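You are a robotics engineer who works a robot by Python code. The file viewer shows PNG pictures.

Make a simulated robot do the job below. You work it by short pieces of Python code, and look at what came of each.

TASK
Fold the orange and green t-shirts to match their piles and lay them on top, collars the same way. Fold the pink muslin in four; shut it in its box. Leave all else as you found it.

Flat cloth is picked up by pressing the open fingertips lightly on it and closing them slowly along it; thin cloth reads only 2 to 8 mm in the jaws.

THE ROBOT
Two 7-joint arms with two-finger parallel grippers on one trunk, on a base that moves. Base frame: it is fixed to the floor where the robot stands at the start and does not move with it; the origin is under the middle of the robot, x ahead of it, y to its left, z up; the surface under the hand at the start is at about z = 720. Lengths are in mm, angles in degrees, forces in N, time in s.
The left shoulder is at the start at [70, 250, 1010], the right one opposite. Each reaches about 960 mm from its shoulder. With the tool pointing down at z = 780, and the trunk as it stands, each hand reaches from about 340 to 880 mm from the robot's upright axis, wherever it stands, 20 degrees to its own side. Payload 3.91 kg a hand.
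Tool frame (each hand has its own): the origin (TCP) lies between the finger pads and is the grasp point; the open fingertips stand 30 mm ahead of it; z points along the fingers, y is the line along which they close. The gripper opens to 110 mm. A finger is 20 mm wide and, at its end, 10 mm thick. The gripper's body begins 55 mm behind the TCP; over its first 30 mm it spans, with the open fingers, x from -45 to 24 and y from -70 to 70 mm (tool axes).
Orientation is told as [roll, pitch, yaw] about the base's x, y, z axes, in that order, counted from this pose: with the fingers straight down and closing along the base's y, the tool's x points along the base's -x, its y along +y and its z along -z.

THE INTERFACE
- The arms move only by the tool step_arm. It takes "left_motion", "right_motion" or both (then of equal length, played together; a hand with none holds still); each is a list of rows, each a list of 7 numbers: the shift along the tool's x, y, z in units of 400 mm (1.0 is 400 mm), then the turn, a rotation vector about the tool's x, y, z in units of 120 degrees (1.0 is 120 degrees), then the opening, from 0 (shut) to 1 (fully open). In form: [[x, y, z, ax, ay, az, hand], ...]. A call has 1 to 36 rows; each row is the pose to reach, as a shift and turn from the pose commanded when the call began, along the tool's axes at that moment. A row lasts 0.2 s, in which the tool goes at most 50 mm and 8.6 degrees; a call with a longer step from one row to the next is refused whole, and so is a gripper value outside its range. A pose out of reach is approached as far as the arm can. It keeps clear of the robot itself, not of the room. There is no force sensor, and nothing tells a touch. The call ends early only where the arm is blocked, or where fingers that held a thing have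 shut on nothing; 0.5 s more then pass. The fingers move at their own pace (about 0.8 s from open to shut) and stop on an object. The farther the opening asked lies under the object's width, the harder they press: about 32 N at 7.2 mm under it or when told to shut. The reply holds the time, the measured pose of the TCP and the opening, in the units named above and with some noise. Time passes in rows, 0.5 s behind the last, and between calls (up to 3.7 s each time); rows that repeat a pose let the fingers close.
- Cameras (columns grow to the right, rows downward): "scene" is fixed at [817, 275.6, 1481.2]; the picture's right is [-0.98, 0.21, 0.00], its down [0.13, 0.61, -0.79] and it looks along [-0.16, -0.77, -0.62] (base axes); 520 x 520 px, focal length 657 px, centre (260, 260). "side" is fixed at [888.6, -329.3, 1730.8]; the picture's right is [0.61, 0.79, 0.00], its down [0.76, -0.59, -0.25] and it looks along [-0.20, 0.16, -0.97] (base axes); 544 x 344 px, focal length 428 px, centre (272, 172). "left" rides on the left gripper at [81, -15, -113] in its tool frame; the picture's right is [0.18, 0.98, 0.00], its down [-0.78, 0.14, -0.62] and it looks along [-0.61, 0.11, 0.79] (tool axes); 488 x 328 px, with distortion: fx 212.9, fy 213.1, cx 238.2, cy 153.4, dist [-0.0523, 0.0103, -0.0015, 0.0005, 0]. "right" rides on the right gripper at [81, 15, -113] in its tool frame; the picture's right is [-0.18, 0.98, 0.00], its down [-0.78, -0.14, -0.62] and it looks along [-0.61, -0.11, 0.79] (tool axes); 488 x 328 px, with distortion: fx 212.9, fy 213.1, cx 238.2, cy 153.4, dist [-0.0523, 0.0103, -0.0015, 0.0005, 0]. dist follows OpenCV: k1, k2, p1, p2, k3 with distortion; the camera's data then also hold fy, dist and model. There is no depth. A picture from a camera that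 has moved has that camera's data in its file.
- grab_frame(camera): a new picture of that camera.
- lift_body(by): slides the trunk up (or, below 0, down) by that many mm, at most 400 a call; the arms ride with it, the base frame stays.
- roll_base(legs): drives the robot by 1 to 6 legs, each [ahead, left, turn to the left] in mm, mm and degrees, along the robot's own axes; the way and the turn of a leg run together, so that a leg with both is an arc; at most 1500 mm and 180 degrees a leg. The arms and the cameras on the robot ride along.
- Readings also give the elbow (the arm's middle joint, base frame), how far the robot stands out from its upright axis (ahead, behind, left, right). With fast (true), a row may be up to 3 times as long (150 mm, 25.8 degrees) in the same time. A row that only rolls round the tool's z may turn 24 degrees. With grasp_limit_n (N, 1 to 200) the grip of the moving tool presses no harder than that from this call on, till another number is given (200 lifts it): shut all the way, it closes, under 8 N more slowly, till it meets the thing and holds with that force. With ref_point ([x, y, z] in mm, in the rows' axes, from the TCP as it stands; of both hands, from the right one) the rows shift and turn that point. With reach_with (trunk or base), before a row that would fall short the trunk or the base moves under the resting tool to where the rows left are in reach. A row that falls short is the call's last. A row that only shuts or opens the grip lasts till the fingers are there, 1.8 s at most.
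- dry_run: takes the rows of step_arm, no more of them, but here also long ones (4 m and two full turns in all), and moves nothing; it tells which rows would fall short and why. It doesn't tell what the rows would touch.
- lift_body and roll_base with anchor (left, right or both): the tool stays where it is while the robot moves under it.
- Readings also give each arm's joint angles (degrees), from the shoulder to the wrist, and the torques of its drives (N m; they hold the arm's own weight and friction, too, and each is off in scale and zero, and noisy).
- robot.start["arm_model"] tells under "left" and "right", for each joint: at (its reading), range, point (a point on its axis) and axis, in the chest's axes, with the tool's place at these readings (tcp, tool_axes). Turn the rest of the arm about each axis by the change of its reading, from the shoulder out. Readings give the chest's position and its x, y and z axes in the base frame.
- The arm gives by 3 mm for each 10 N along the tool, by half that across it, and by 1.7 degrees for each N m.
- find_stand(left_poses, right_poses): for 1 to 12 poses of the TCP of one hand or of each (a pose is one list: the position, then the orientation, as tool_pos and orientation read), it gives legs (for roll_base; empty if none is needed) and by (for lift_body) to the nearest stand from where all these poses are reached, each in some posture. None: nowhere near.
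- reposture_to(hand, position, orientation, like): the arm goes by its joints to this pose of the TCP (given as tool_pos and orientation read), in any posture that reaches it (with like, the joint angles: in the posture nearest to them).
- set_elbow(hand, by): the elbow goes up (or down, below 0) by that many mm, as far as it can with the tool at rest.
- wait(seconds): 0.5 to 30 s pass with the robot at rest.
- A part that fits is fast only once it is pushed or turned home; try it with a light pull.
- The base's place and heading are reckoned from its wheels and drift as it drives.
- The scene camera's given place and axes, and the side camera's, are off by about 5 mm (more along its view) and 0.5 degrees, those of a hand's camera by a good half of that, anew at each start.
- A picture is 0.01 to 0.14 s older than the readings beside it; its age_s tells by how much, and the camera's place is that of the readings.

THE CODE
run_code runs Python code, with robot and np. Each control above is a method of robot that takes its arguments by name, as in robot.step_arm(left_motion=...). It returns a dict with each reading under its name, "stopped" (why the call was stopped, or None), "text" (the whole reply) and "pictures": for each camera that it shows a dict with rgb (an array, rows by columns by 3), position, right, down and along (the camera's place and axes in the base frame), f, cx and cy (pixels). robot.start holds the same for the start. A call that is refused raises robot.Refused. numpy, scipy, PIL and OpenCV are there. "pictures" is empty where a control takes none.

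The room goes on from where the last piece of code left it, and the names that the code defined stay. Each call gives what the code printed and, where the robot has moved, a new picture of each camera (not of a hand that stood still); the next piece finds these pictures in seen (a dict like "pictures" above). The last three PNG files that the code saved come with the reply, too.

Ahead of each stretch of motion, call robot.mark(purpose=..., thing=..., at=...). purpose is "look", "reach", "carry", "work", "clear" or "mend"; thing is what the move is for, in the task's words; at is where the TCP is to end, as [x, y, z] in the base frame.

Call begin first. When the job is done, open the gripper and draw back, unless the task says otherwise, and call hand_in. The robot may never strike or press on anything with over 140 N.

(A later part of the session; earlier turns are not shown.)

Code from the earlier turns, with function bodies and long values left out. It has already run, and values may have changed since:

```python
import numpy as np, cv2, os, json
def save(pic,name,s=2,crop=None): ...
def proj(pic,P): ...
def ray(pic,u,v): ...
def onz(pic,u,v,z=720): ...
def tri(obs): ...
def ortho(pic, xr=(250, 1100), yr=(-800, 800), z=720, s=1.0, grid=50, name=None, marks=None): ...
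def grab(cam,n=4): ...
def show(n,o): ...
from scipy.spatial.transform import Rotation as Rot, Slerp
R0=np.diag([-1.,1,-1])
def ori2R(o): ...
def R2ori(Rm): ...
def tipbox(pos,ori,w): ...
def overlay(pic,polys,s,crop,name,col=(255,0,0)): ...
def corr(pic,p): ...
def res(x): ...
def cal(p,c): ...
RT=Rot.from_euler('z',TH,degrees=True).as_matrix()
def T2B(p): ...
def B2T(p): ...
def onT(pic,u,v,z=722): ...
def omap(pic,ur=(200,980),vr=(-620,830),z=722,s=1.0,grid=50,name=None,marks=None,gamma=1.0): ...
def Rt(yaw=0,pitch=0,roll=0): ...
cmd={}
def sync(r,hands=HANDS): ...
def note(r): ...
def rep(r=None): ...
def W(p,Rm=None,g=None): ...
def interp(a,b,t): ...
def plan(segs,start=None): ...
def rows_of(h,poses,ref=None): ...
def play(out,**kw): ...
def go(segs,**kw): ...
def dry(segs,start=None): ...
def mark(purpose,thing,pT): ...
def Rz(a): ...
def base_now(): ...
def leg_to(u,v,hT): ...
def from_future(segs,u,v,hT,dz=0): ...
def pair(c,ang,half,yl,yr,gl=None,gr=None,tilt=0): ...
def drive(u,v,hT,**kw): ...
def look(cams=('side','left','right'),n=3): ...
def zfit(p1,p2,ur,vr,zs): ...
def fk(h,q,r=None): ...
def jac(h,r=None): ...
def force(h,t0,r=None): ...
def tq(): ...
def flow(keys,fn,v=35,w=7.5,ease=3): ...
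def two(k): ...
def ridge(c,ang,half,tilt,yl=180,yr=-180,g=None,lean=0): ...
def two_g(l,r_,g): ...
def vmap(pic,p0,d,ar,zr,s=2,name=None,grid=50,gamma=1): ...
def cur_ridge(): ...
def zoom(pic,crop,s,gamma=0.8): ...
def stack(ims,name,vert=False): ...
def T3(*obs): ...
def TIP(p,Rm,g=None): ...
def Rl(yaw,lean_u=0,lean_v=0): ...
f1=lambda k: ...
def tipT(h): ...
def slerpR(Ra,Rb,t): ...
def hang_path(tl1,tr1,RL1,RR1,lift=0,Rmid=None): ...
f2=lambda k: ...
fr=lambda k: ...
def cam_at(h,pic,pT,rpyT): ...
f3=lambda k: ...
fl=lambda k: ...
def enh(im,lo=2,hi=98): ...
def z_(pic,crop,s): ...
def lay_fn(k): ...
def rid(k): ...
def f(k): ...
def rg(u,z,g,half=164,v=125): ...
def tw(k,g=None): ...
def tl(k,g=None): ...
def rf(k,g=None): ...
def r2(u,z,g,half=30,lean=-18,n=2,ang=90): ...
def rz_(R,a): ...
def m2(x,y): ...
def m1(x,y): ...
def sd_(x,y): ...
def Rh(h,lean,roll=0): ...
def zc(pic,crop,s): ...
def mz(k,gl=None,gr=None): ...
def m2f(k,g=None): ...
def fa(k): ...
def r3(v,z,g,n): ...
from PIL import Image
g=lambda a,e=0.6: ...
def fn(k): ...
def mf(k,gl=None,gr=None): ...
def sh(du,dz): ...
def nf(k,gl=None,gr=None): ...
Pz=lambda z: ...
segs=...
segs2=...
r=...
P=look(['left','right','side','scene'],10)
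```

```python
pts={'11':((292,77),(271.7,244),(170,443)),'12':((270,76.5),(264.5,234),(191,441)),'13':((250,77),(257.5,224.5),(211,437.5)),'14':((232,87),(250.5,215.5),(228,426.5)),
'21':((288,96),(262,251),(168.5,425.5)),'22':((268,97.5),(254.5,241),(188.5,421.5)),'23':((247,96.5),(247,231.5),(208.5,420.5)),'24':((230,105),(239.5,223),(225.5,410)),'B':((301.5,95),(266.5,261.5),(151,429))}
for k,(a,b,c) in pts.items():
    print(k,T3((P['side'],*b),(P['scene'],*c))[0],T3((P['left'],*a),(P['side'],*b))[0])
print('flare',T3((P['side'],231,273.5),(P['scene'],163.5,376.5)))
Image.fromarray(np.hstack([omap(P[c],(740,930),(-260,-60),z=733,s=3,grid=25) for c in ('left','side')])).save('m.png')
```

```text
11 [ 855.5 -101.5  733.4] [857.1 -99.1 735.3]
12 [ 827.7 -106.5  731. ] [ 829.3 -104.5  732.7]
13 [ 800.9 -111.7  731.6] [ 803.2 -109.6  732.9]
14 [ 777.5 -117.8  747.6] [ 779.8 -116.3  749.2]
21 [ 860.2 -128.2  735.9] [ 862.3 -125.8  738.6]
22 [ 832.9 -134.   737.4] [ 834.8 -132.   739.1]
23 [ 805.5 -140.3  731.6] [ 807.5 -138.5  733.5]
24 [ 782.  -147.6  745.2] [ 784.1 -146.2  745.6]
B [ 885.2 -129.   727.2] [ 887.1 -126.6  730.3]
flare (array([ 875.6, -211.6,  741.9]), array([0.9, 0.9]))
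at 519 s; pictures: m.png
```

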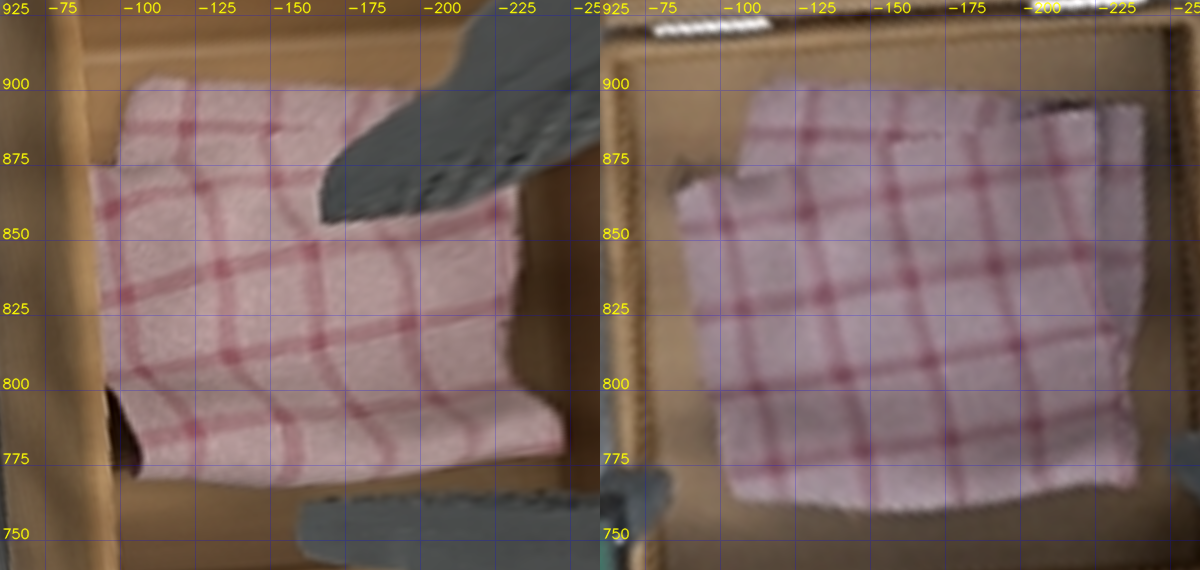

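```python
def fing(h,gap):
    p,Rm,_=cmd[h]; out=[]
    for sy in (-1,1):
        for x in (-10,10):
            for y in (gap/2,gap/2+10):
                out.append(p+Rm@np.array([x,sy*y,30.]))
    return np.array(out)
ims=[]
for c,s in (('side',9),('scene',7)):
    uv=proj(P[c],fing('right',44)); m=uv.mean(0).astype(int); hw=315//s
    crop=(m[0]-hw,m[1]-hw,m[0]+hw,m[1]+hw)
    im=g(zc(P[c],crop,s),0.7).copy()
    for q in uv: cv2.drawMarker(im,(int((q[0]-crop[0]+.5)*s),int((q[1]-crop[1]+.5)*s)),(255,0,255),cv2.MARKER_CROSS,10,1)
    ims.append(im)
Image.fromarray(np.hstack(ims)).save('m.png')
Image.fromarray(omap(P['right'],(740,930),(-260,-60),z=733,s=3,grid=25)).save('r.png')
```

```text
at 519 s; pictures: m.png, r.png
```

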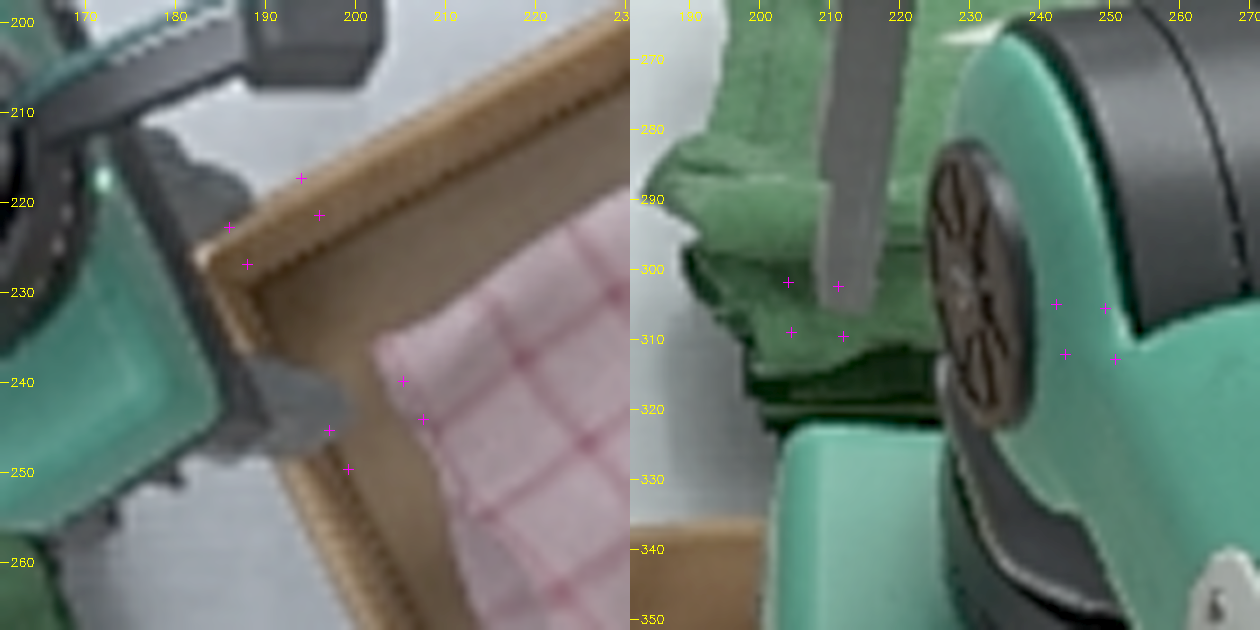

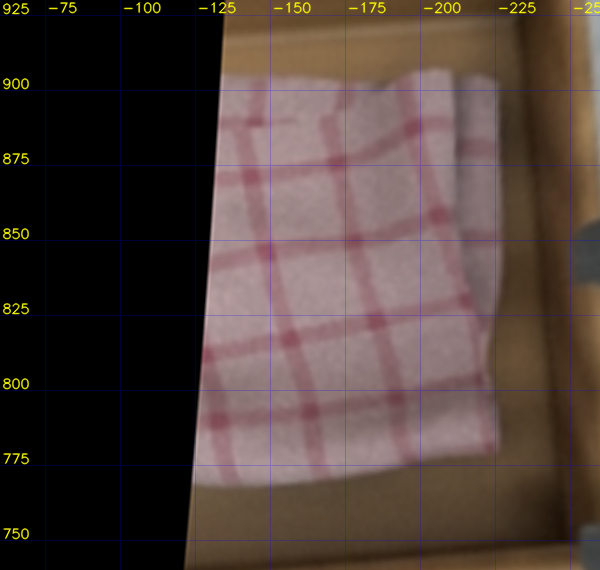

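```python
RL0,RR0=cmd['left'][1],cmd['right'][1]; tl0,tr0=tipT('left'),tipT('right')
RA=Rl(-86,3,0); RL1=Rl(255,0,-10)
def fn(k):
    t=k[0]; tl=min(1,t*1.15)
    return {'left':TIP(tl0+(np.array([620,190,890])-tl0)*tl,slerpR(RL0,RL1,tl),44+36*tl),
            'right':TIP(tr0+(np.array([867,-80,788])-tr0)*np.array([t,t,t*t]),slerpR(RR0,RA,t),44-16*t)}
segs=flow([[0],[1]],fn,v=38,ease=2)
r=dry(segs+[{'right':TIP([867,-80,726],RA)},{'right':TIP([890,-99,735],Rl(-86,20,0))}])
if 'every row' in r['text']:
    mark('reach','pink muslin',[866,-80,818])
    r=go(segs)
    P=look(['right','side','scene'],5)
    Image.fromarray(g(np.array(Image.fromarray(P['right']['rgb'][:190,110:440]).resize((1155,665),Image.LANCZOS)),0.8)).save('r.png')
    Image.fromarray(np.hstack([omap(P['right'],(800,960),(-160,-20),z=z,s=4,grid=10,marks=[(867,-80)]) for z in (775,730)])).save('m.png')
```

```text
16 rows: every row is in reach
left T [620.2 195.  919.7] rpy [   2.5   -9.6 -105.3] w 78.9 err [ 0.2 -0.2  0.2] q [98, 42, -84, 113, -77, 89, 148] elb [ 487.  571. 1053.]
right T [865.2 -79.7 817.7] rpy [  3.   -0.2 -85.8] w 27.8 err [-0.3  0.3 -0.3] q [94, 22, -97, 63, -86, 84, -53] elb [ 559. -308. 1031.]
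 t 522.1 stopped None base [119.7, 43.6, -11.7] chest z 1007.6
at 522 s; pictures: scene, right, left, side, r.png, m.png
```

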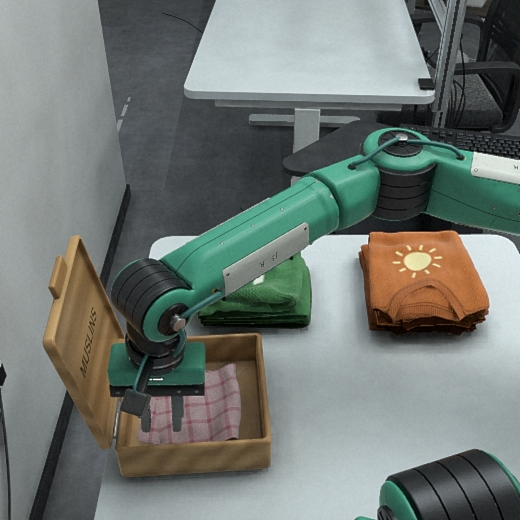

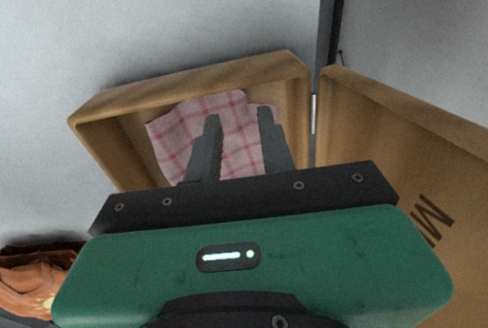

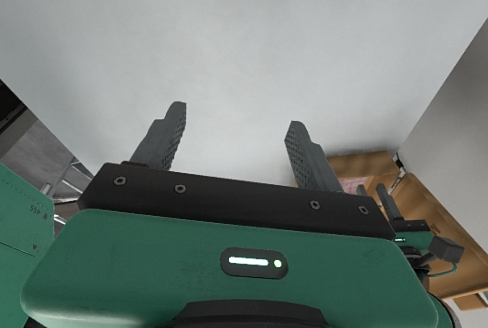

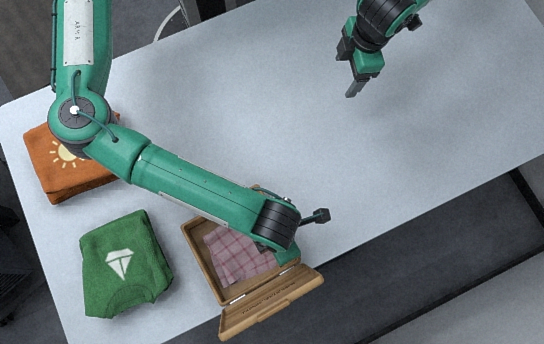

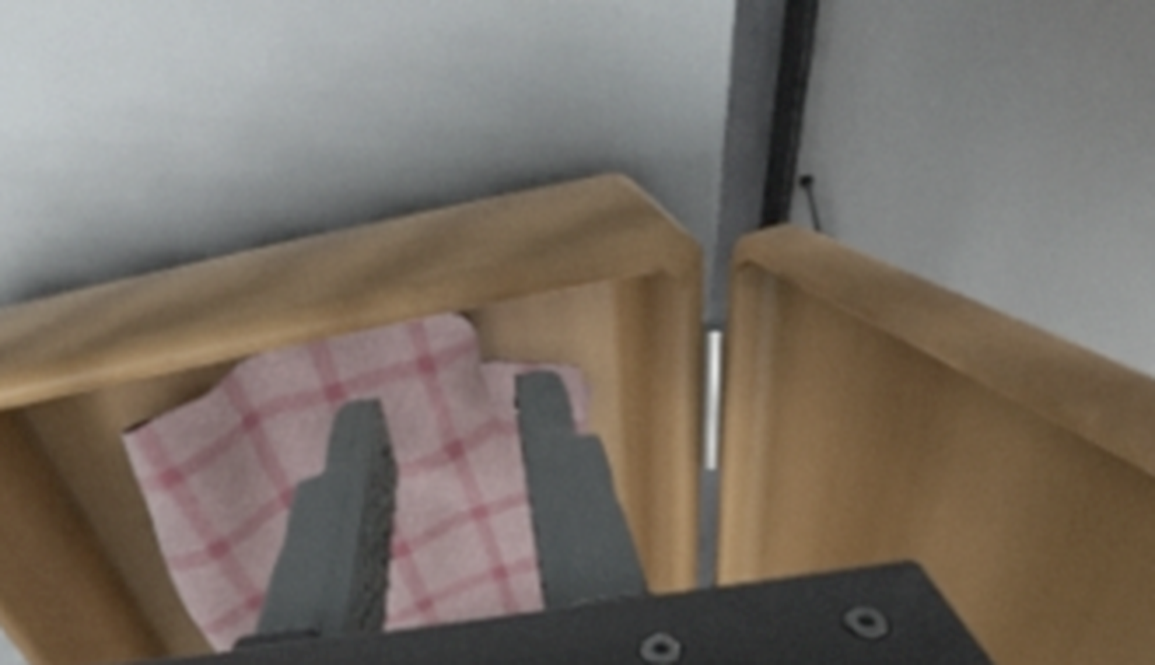

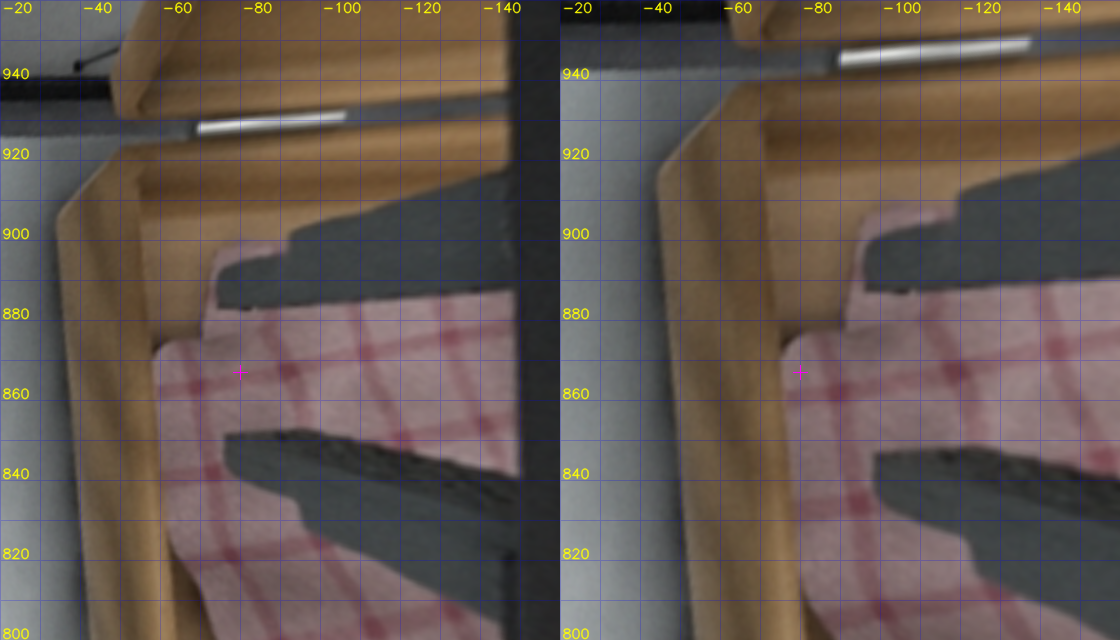

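```python
mark('reach','pink muslin',[866,-79,756])
pA=np.array([867,-79,725.5])
segs=[{'right':TIP([867,-79.5,765],RA,28),'n':1},{'right':TIP([867,-79,742],RA,28),'n':1},{'right':TIP([867,-79,731],RA,28),'n':1},{'right':TIP(pA,RA,28),'n':2},{'right':TIP(pA,RA,0),'n':6},{'right':TIP(pA,RA,0),'n':2}]
r=go(segs)
P=look(['right','side','scene'],5)
Image.fromarray(g(np.array(Image.fromarray(P['right']['rgb'][40:200,150:350]).resize((1000,800),Image.LANCZOS)),0.6)).save('r.png')
Image.fromarray(g(zc(P['scene'],(120,370,250,470),8),0.8)).save('s.png')
```

```text
left T [619.6 195.1 920. ] rpy [   2.6   -9.7 -105.3] w 78.9 err [-0.4 -0.1  0.5] q [98, 42, -84, 113, -77, 89, 148] elb [ 487.  570. 1052.]
right T [865.3 -78.2 760.6] rpy [  3.   -0.5 -86. ] w 2.5 err [-0.2  0.8  5.1] q [90, 21, -98, 62, -89, 80, -53] elb [ 562. -303. 1002.]
 t 529.8 stopped None base [119.7, 43.6, -11.7] chest z 1007.6
at 530 s; pictures: scene, right, side, r.png, s.png
```

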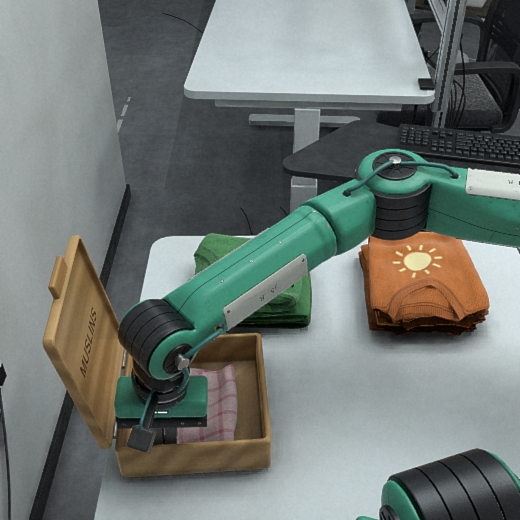

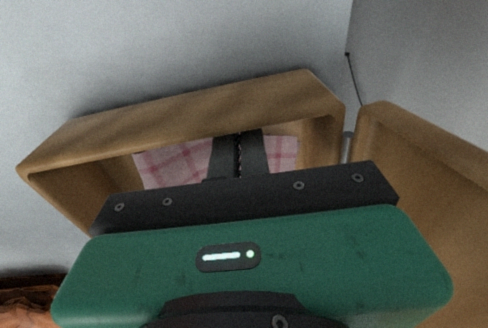

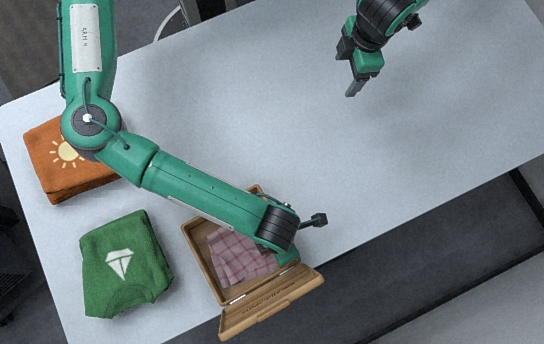

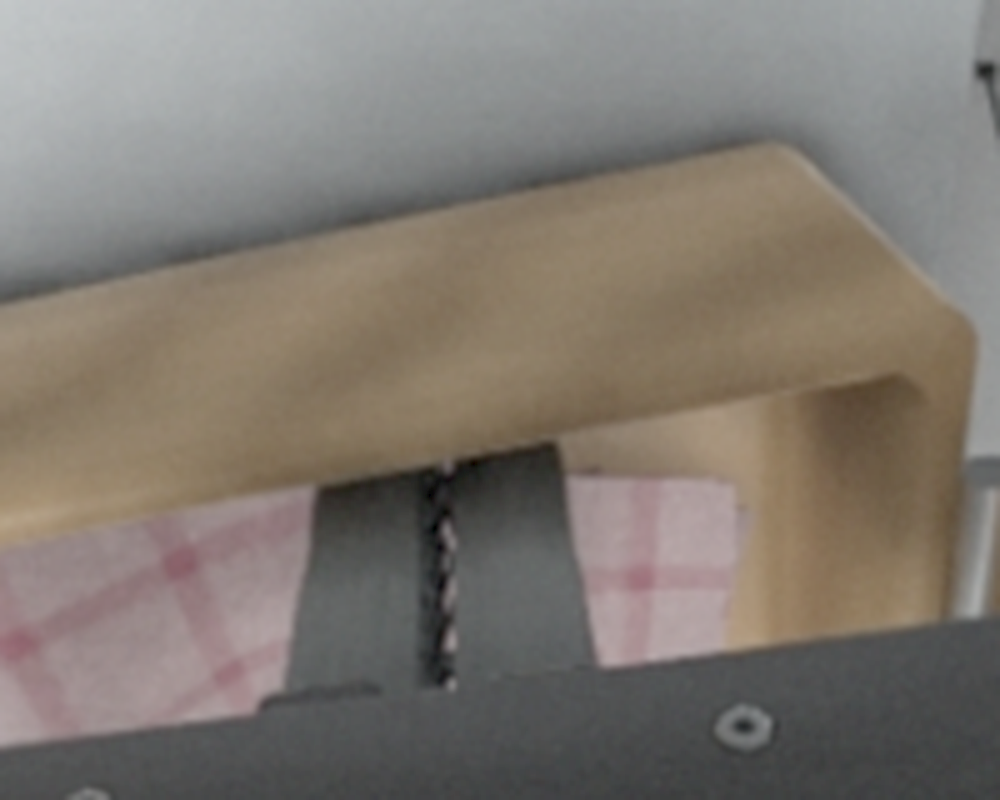

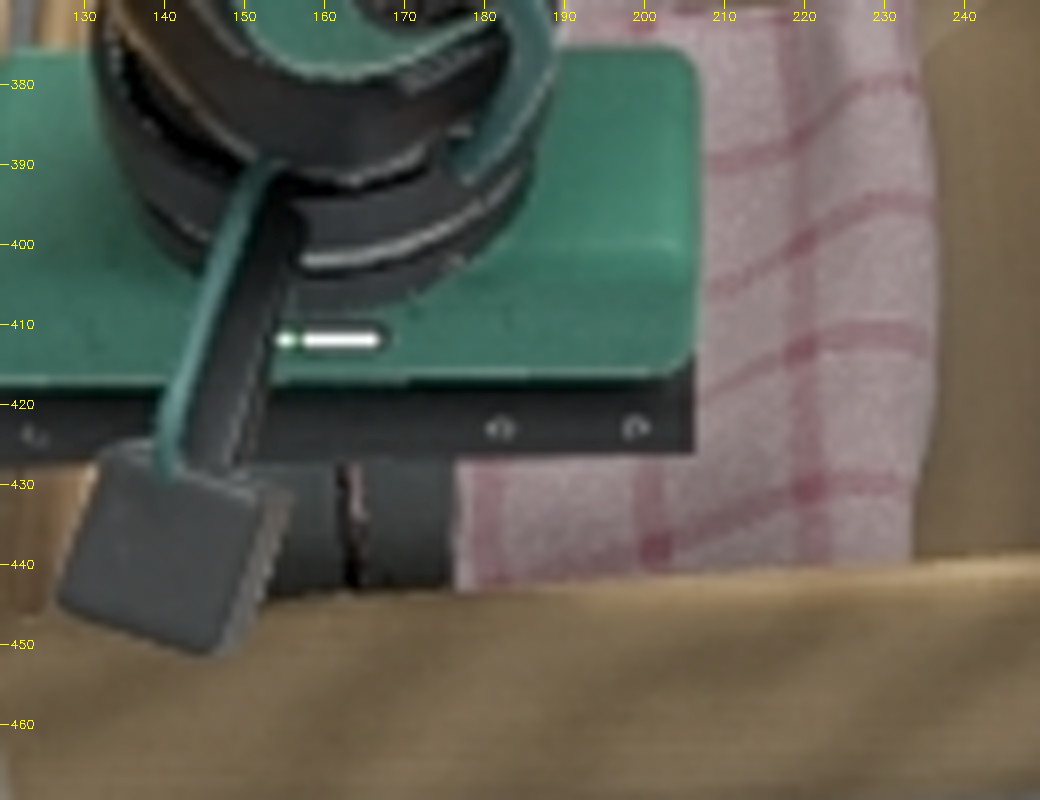

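```python
mark('work','pink muslin',[872,-97,768])
def fa(k): return {'right':TIP(k[:3],Rl(-90,k[3],0),0)}
segs=[{'right':TIP([867,-79,734],RA,0),'n':1}]+flow([[867,-79,734,3],[867,-84,748,9],[874,-94,748,16],[879,-98,740,20]],fa,v=8,w=4,ease=1)
r=dry(segs)
if 'every row' in r['text']:
    r=go(segs)
    P=look(['right','side','scene'],5)
    Image.fromarray(g(np.array(Image.fromarray(P['right']['rgb'][40:200,110:350]).resize((1200,800),Image.LANCZOS)),0.6)).save('r.png')
    Image.fromarray(np.hstack([g(zc(P['scene'],(120,350,250,460),6),0.8),omap(P['side'],(720,940),(-270,-50),z=730,s=3,grid=25)])).save('s.png')
```

```text
8 rows: every row is in reach
left T [619.8 194.8 919.7] rpy [   2.5   -9.6 -105.3] w 78.9 err [-0.2 -0.4  0.2] q [98, 42, -84, 113, -77, 89, 148] elb [ 487.  571. 1053.]
right T [868.6 -97.8 768.1] rpy [ 20.1   0.1 -90. ] w 2.3 err [-0.1  0.2 -0.1] q [91, 29, -101, 77, -103, 67, -37] elb [ 540. -357. 1011.]
 t 531.8 stopped None base [119.7, 43.6, -11.7] chest z 1007.6
at 532 s; pictures: scene, right, side, r.png, s.png
```

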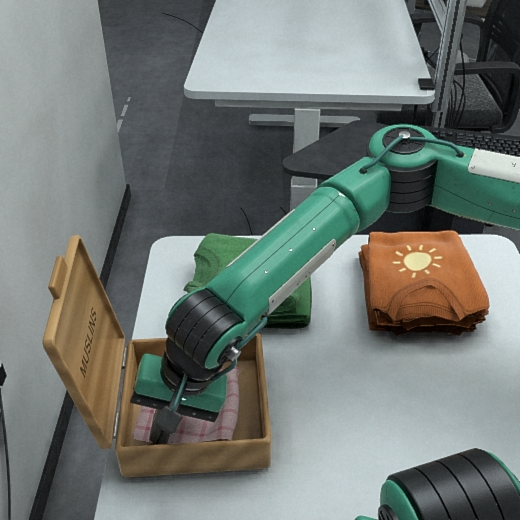

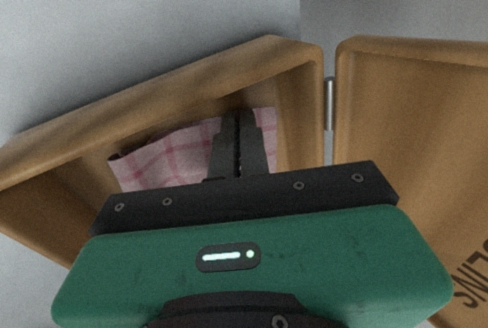

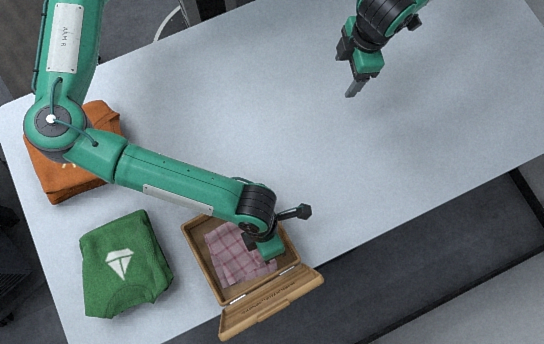

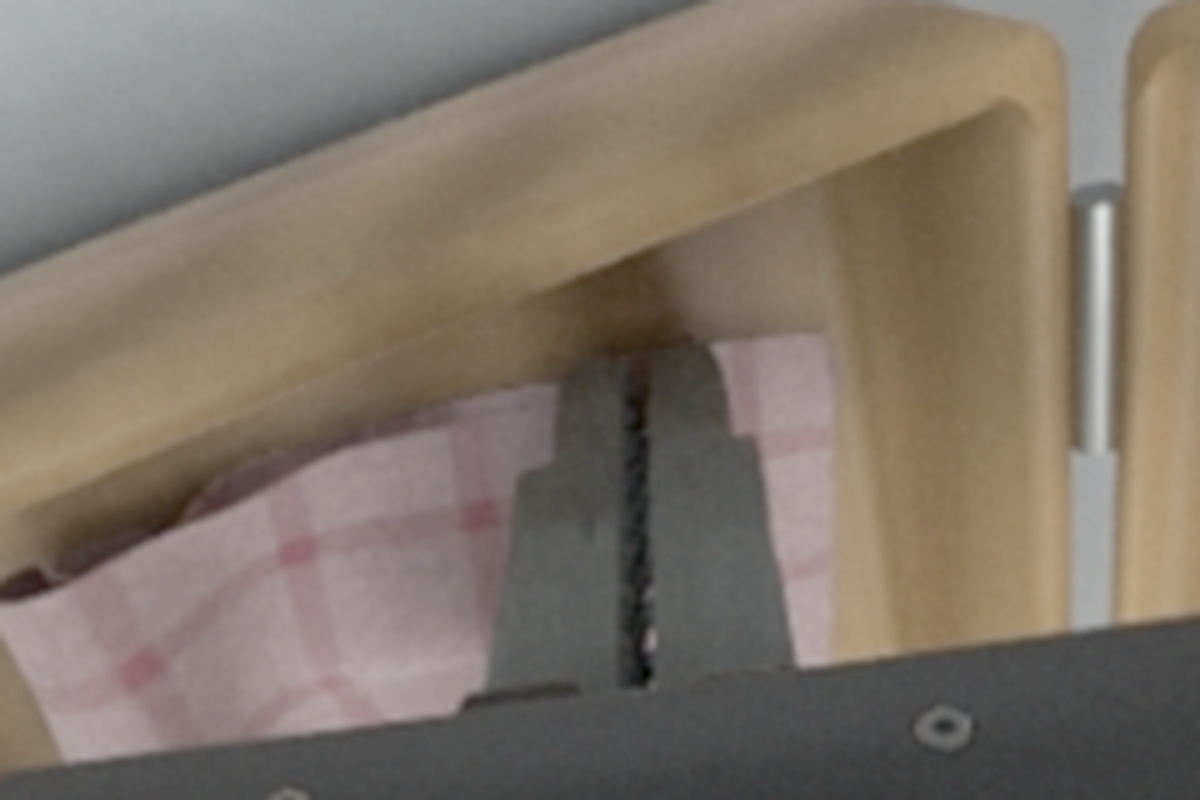

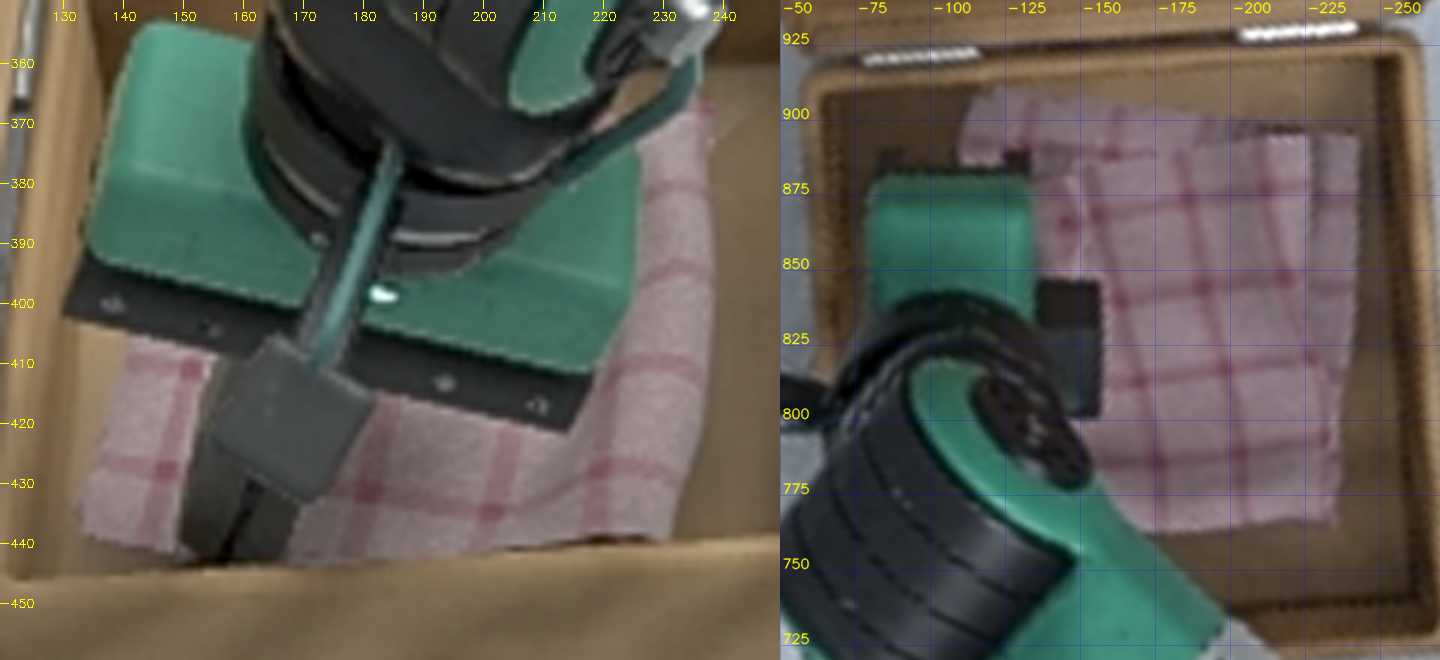

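```python
R20=Rl(-90,20,0)
segs=[{'right':TIP([881,-98,738],R20,12),'n':1},{'right':TIP([887,-98,738],R20,20),'n':2},{'right':TIP([891,-98,745],Rl(-90,23,0),20),'n':1}]
def fb(k): return {'right':TIP(k[:3],Rl(-88,k[3],0),k[4])}
segs+=flow([[891,-98,745,23,20],[880,-100,790,23,26],[850,-125,860,22,40],[850,-140,920,22,44]],fb,v=25,w=5,ease=2)
r=dry(segs)
if 'every row' in r['text']:
    mark('clear','pink muslin',[839,-140,948])
    r=go(segs)
    P=look(['right','side','scene'],6)
    Image.fromarray(g(np.array(Image.fromarray(P['right']['rgb']).resize((1220,820),Image.LANCZOS)),0.8)).save('r.png')
    Image.fromarray(np.hstack([g(zc(P['scene'],(120,350,250,460),6),0.8),omap(P['side'],(720,940),(-270,-50),z=730,s=3,grid=25)])).save('s.png')
```

```text
14 rows: every row is in reach
left T [619.8 194.5 919.8] rpy [   2.5   -9.6 -105.3] w 78.9 err [-0.2 -0.7  0.3] q [98, 42, -84, 113, -77, 89, 148] elb [ 487.  570. 1052.]
right T [ 838.8 -140.3  947.4] rpy [ 22.2  -0.7 -88.1] w 44.4 err [ 0.  -0.3 -0.4] q [106, 36, -96, 85, -94, 79, -43] elb [ 502. -402. 1096.]
 t 535.1 stopped None base [119.7, 43.6, -11.7] chest z 1007.3
at 535 s; pictures: scene, right, side, r.png, s.png
```

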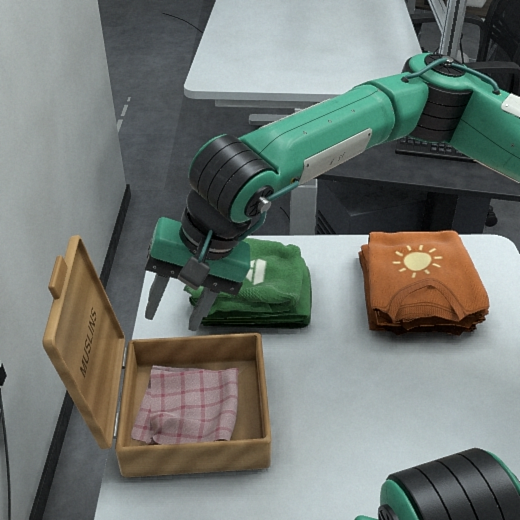

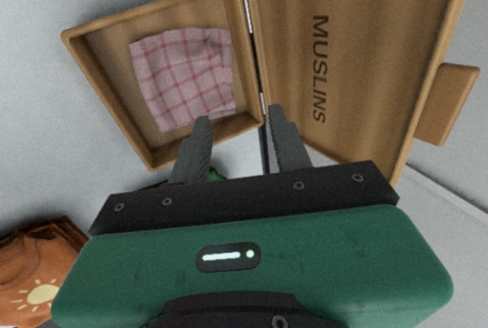

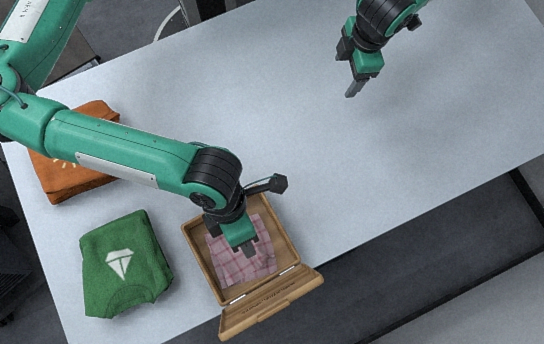

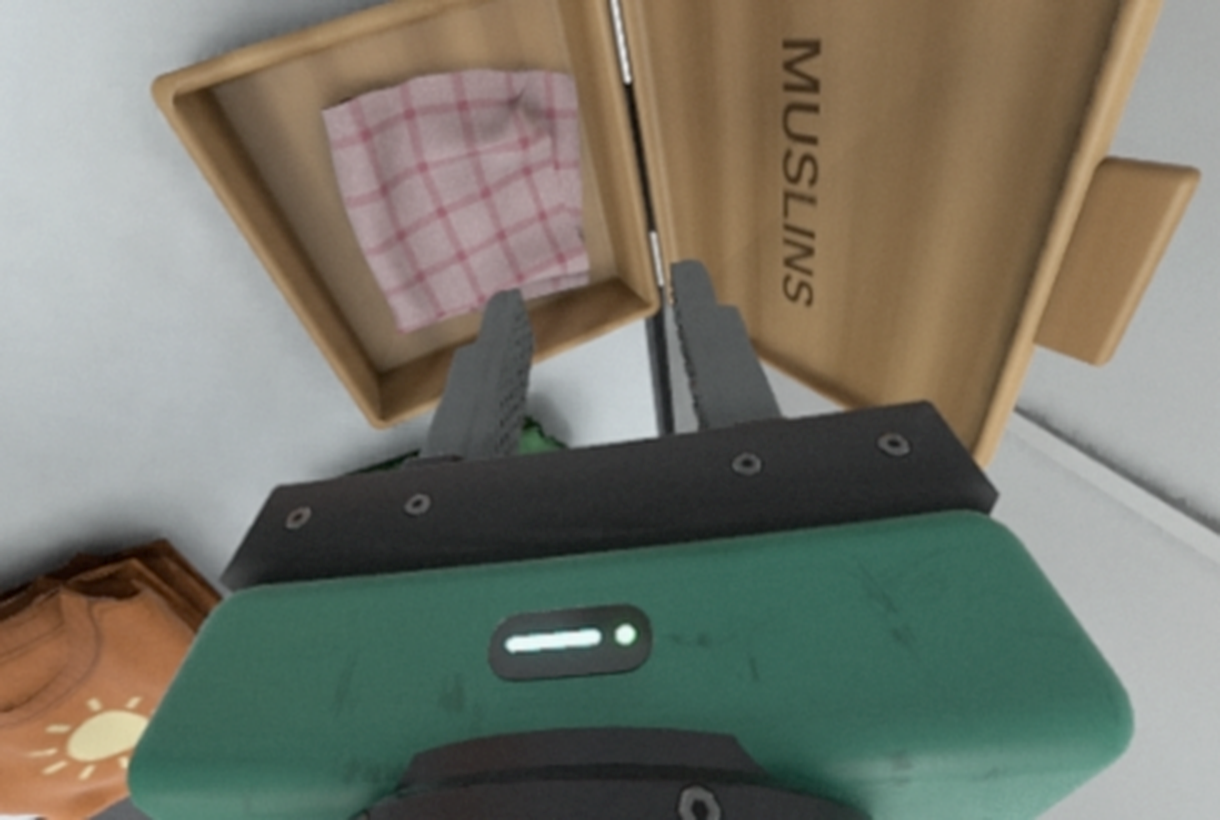

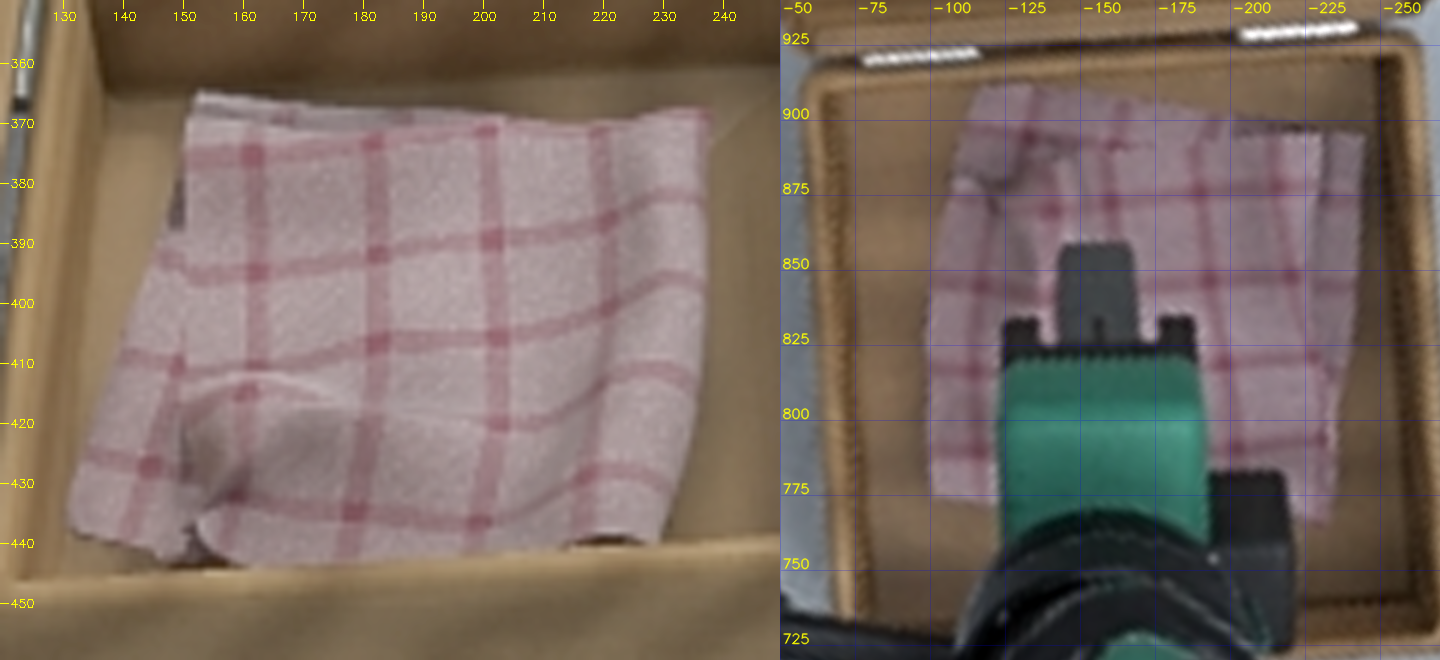

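```python
P=look(['right','side','scene','left'],10)
Image.fromarray(np.hstack([omap(P['right'],(740,940),(-260,-60),z=735,s=3.3,grid=25),cv2.resize(g(zc(P['right'],(185,15,245,75),11),0.8),(660,660))])).save('m.png')
Image.fromarray(np.hstack([zc(P['right'],(380,30,488,190),5),cv2.resize(zc(P['scene'],(35,228,115,358),6),(492,800))])).save('r.png')
Image.fromarray(np.hstack([zc(P['side'],(210,255,335,344),7),cv2.resize(zc(P['scene'],(95,330,140,470),5),(200,623))])).save('s.png')
```

```text
at 535 s; pictures: m.png, r.png, s.png
```

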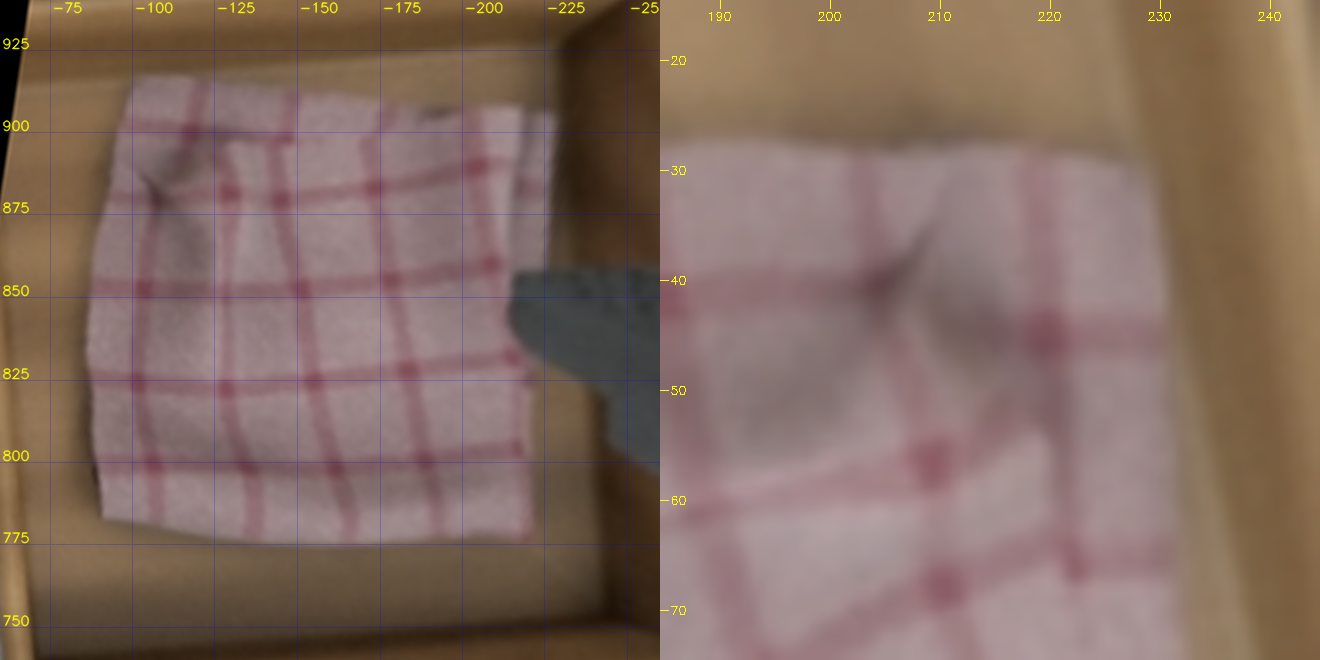

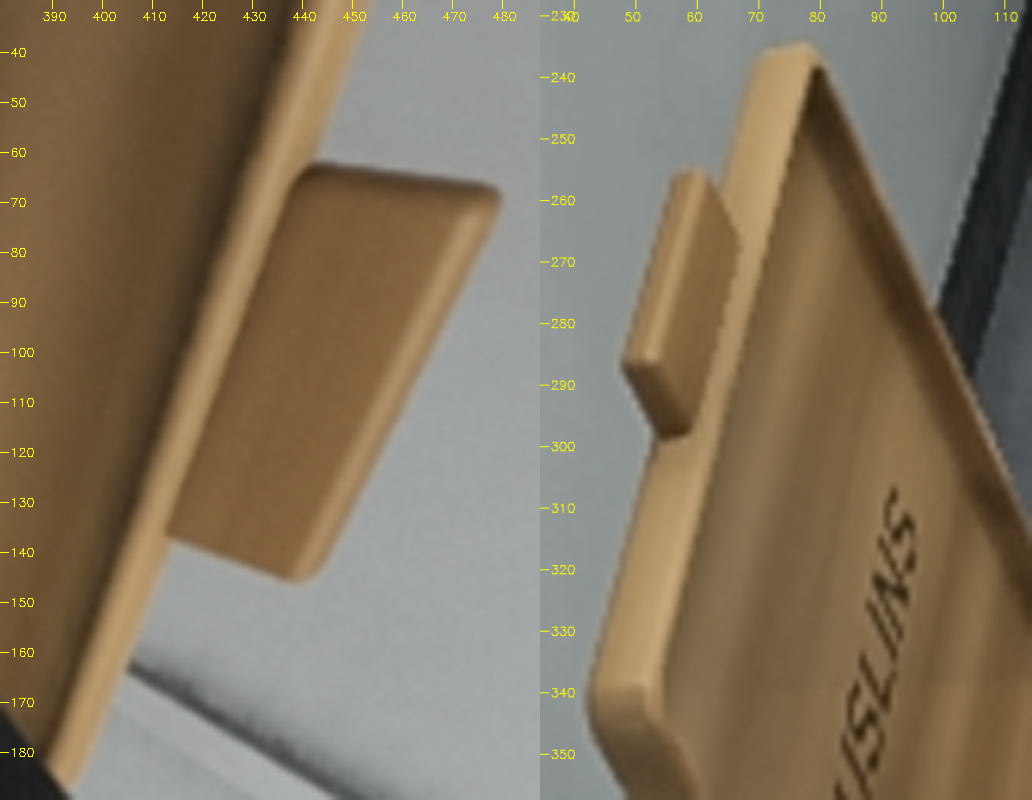

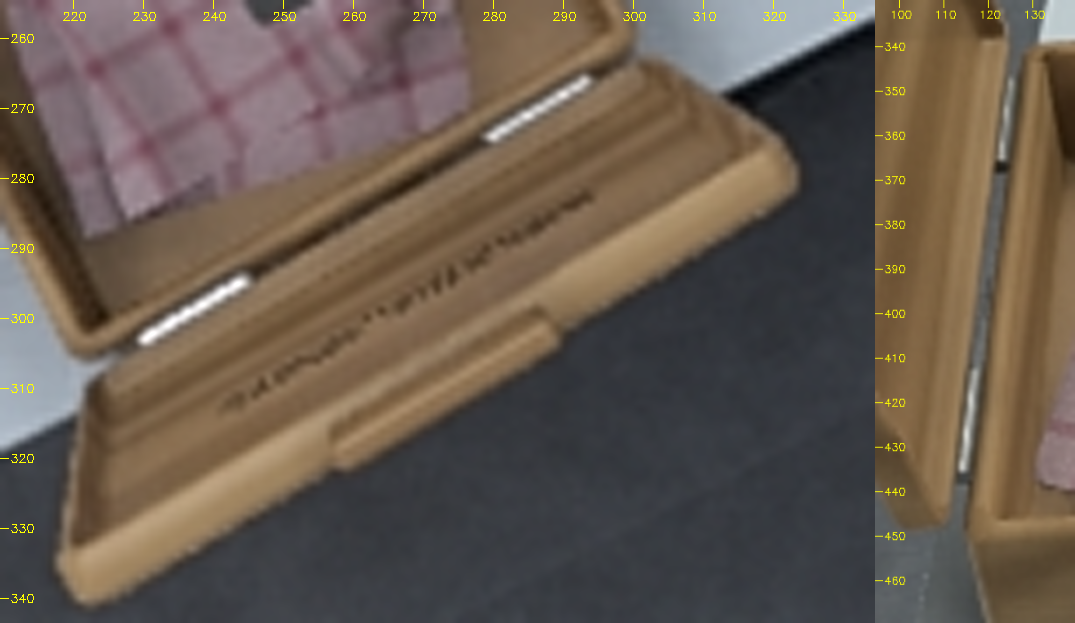

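```python
S,C,Rc=P['side'],P['scene'],P['right']
h1=T3((S,293.5,266),(C,114,436)); h2=T3((S,229.5,303.5),(C,125.5,347)); print('hinge',h1,h2)
t1=T3((S,288,302.5),(C,51,286)); t2=T3((S,258,320.5),(C,58.5,255.5)); print('tab top',t1,t2)
print('tab base',T3((S,286.5,298.5),(C,58.5,298)),T3((S,257,316),(C,67,267)))
print('lid corner in',T3((S,321,275),(C,54,339)),T3((S,218.5,334),(C,80,236)))
print('lid corner out',T3((S,323.5,280.5),(C,42.5,340)),T3((S,221,340.5),(C,70.5,236)))
print('bulge',T3((C,160.5,414.5),(Rc,210,56)))
# tab in the right camera's frame: project the fixed-camera estimate, shifted by the known offset
for off in ([0,0,0],[6,13,3]):
    print(off,proj(Rc,T2B(np.array([t1[0],t2[0]])+off)).round(1), proj(Rc,T2B(np.array([h1[0],h2[0]])+off)).round(1))
print('rim front',T3((S,257.5,185),(C,269.5,437)),T3((S,181.5,226),(C,260,335)))
print(B2T(Rc['position']))
```

```text
hinge (array([921.6, -81. , 776.4]), array([0.9, 0.9])) (array([ 931.8, -237.4,  776.7]), array([0.2, 0.2]))
tab top (array([ 972.7, -127.8,  989.3]), array([0.8, 0.8])) (array([ 977. , -183.8,  989.3]), array([1.1, 1.1]))
tab base (array([ 967. , -126.9,  971.9]), array([1., 1.])) (array([ 970.4, -183.6,  971.6]), array([0.6, 0.6]))
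lid corner in (array([956.5, -57.9, 974.9]), array([0.4, 0.4])) (array([ 969.3, -253.2,  967.3]), array([1.3, 1.3]))
lid corner out (array([967.6, -57.7, 973.9]), array([0.8, 0.8])) (array([ 981. , -253.3,  967.3]), array([2., 2.]))
bulge (array([ 871.2, -120.8,  770. ]), array([3.2, 3.2]))
[0, 0, 0] [[455.3  93.7]
 [425.7 159.4]] [[241.3  12.9]
 [259.9 123. ]]
[6, 13, 3] [[477.7  71.7]
 [441.8 145.6]] [[245.5  -0.8]
 [263.4 115.6]]
rim front (array([724.7, -75.6, 780.5]), array([1.2, 1.2])) (array([ 735.1, -266.5,  772.2]), array([0.4, 0.4]))
[ 807.16891616  -59.78662711 1055.6       ]
at 535 s; pictures: none, as the robot has not moved
```

```python
print('wall foot',onT(C,128,185,0),onT(C,80,380,0))
Rs=dict(Rc); Rs['position']=np.array(Rc['position'])-(T2B([6,13,3])-T2B([0,0,0]))
print('bulge',T3((C,160.5,414.5),(Rs,210,56),(S,258,257.5)))
HG=np.array([926.7,-159,776.5])+[6,13,3]; eo=Rz(3.7)@np.array([1.,0,0]); ez=np.array([0,0,1.])
def RLid(phi): return RT@Rz(3.7)@Rot.from_euler('y',-phi,degrees=True).as_matrix()@Rz(-90)@R0
def lidp(th,r,n):
    t=np.radians(th); return HG+r*(-np.cos(t)*eo+np.sin(t)*ez)+n*(np.sin(t)*eo+np.cos(t)*ez)
def phi_of(th): return 20+(55-20)*(100.5-th)/100.5
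p0=lidp(100.5,204,8); d0=np.sin(np.radians(20))*eo-np.cos(np.radians(20))*ez
def fc(k): return {'right':TIP(k[:3],RLid(k[3]),k[4])}
appr=flow([[850,-140,920,22,44],[900,-142,992,22,44],[945,-143,1018,21,44],[*(p0-30*d0),20,44],[*(p0-12*d0),20,42]],fc,v=28,ease=2)
def fl(k): return {'right':TIP(lidp(k[0],k[1],k[2]),RLid(phi_of(k[0])),28)}
arc=flow([[100.5,204,8],[60,203,9],[25,204,10],[0,205,2.5]],fl,v=22,ease=3)
print(p0,lidp(0,205,2.5))
r=dry(appr+arc)
```

```text
wall foot [ 1277.60234618 -1922.93094419     0.        ] [1254.94790357 -852.17652025    0.        ]
bulge (array([ 871.8, -140.7,  744.6]), array([0.9, 2.5, 3.4]))
[ 977.64820156 -143.09333019  978.62611694] [ 728.12729825 -159.22912319  782.        ]
30 rows: every row is in reach
at 535 s; pictures: scene, side
```

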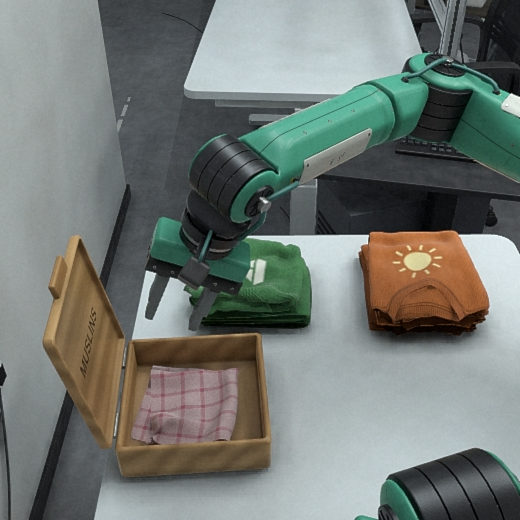

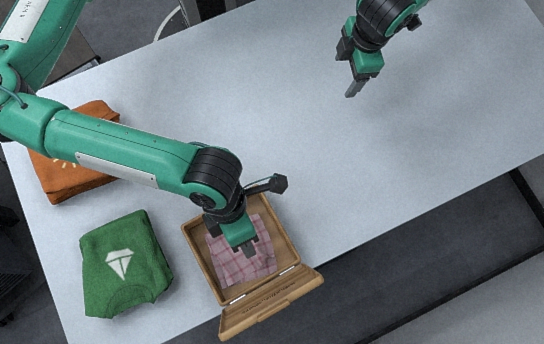

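```python
mark('reach','lid of the muslin box',p0-30*d0)
segs=flow([[850,-140,920,22,44],[900,-142,992,22,44],[945,-143,1018,21,44],[*(p0-30*d0),20,44],[*p0,20,38]],fc,v=28,ease=3)
r=go(segs)
P=look(['right','side','scene'],4)
Image.fromarray(np.hstack([g(zc(P['right'],(170,40,320,190),5),0.8),zc(P['scene'],(10,200,160,350),5)])).save('r.png')
```

```text
left T [619.8 194.9 919.7] rpy [   2.5   -9.7 -105.3] w 78.9 err [-0.2 -0.3  0.2] q [98, 42, -84, 113, -77, 89, 148] elb [ 487.  571. 1053.]
right T [ 967.7 -143.9 1007. ] rpy [ 20.   -0.1 -86.2] w 39.1 err [ 0.2 -0.1  0.2] q [105, 16, -93, 38, -89, 83, -71] elb [ 557. -271. 1108.]
 t 538.1 stopped None base [119.7, 43.6, -11.7] chest z 1007.3
at 538 s; pictures: scene, right, side, r.png
```

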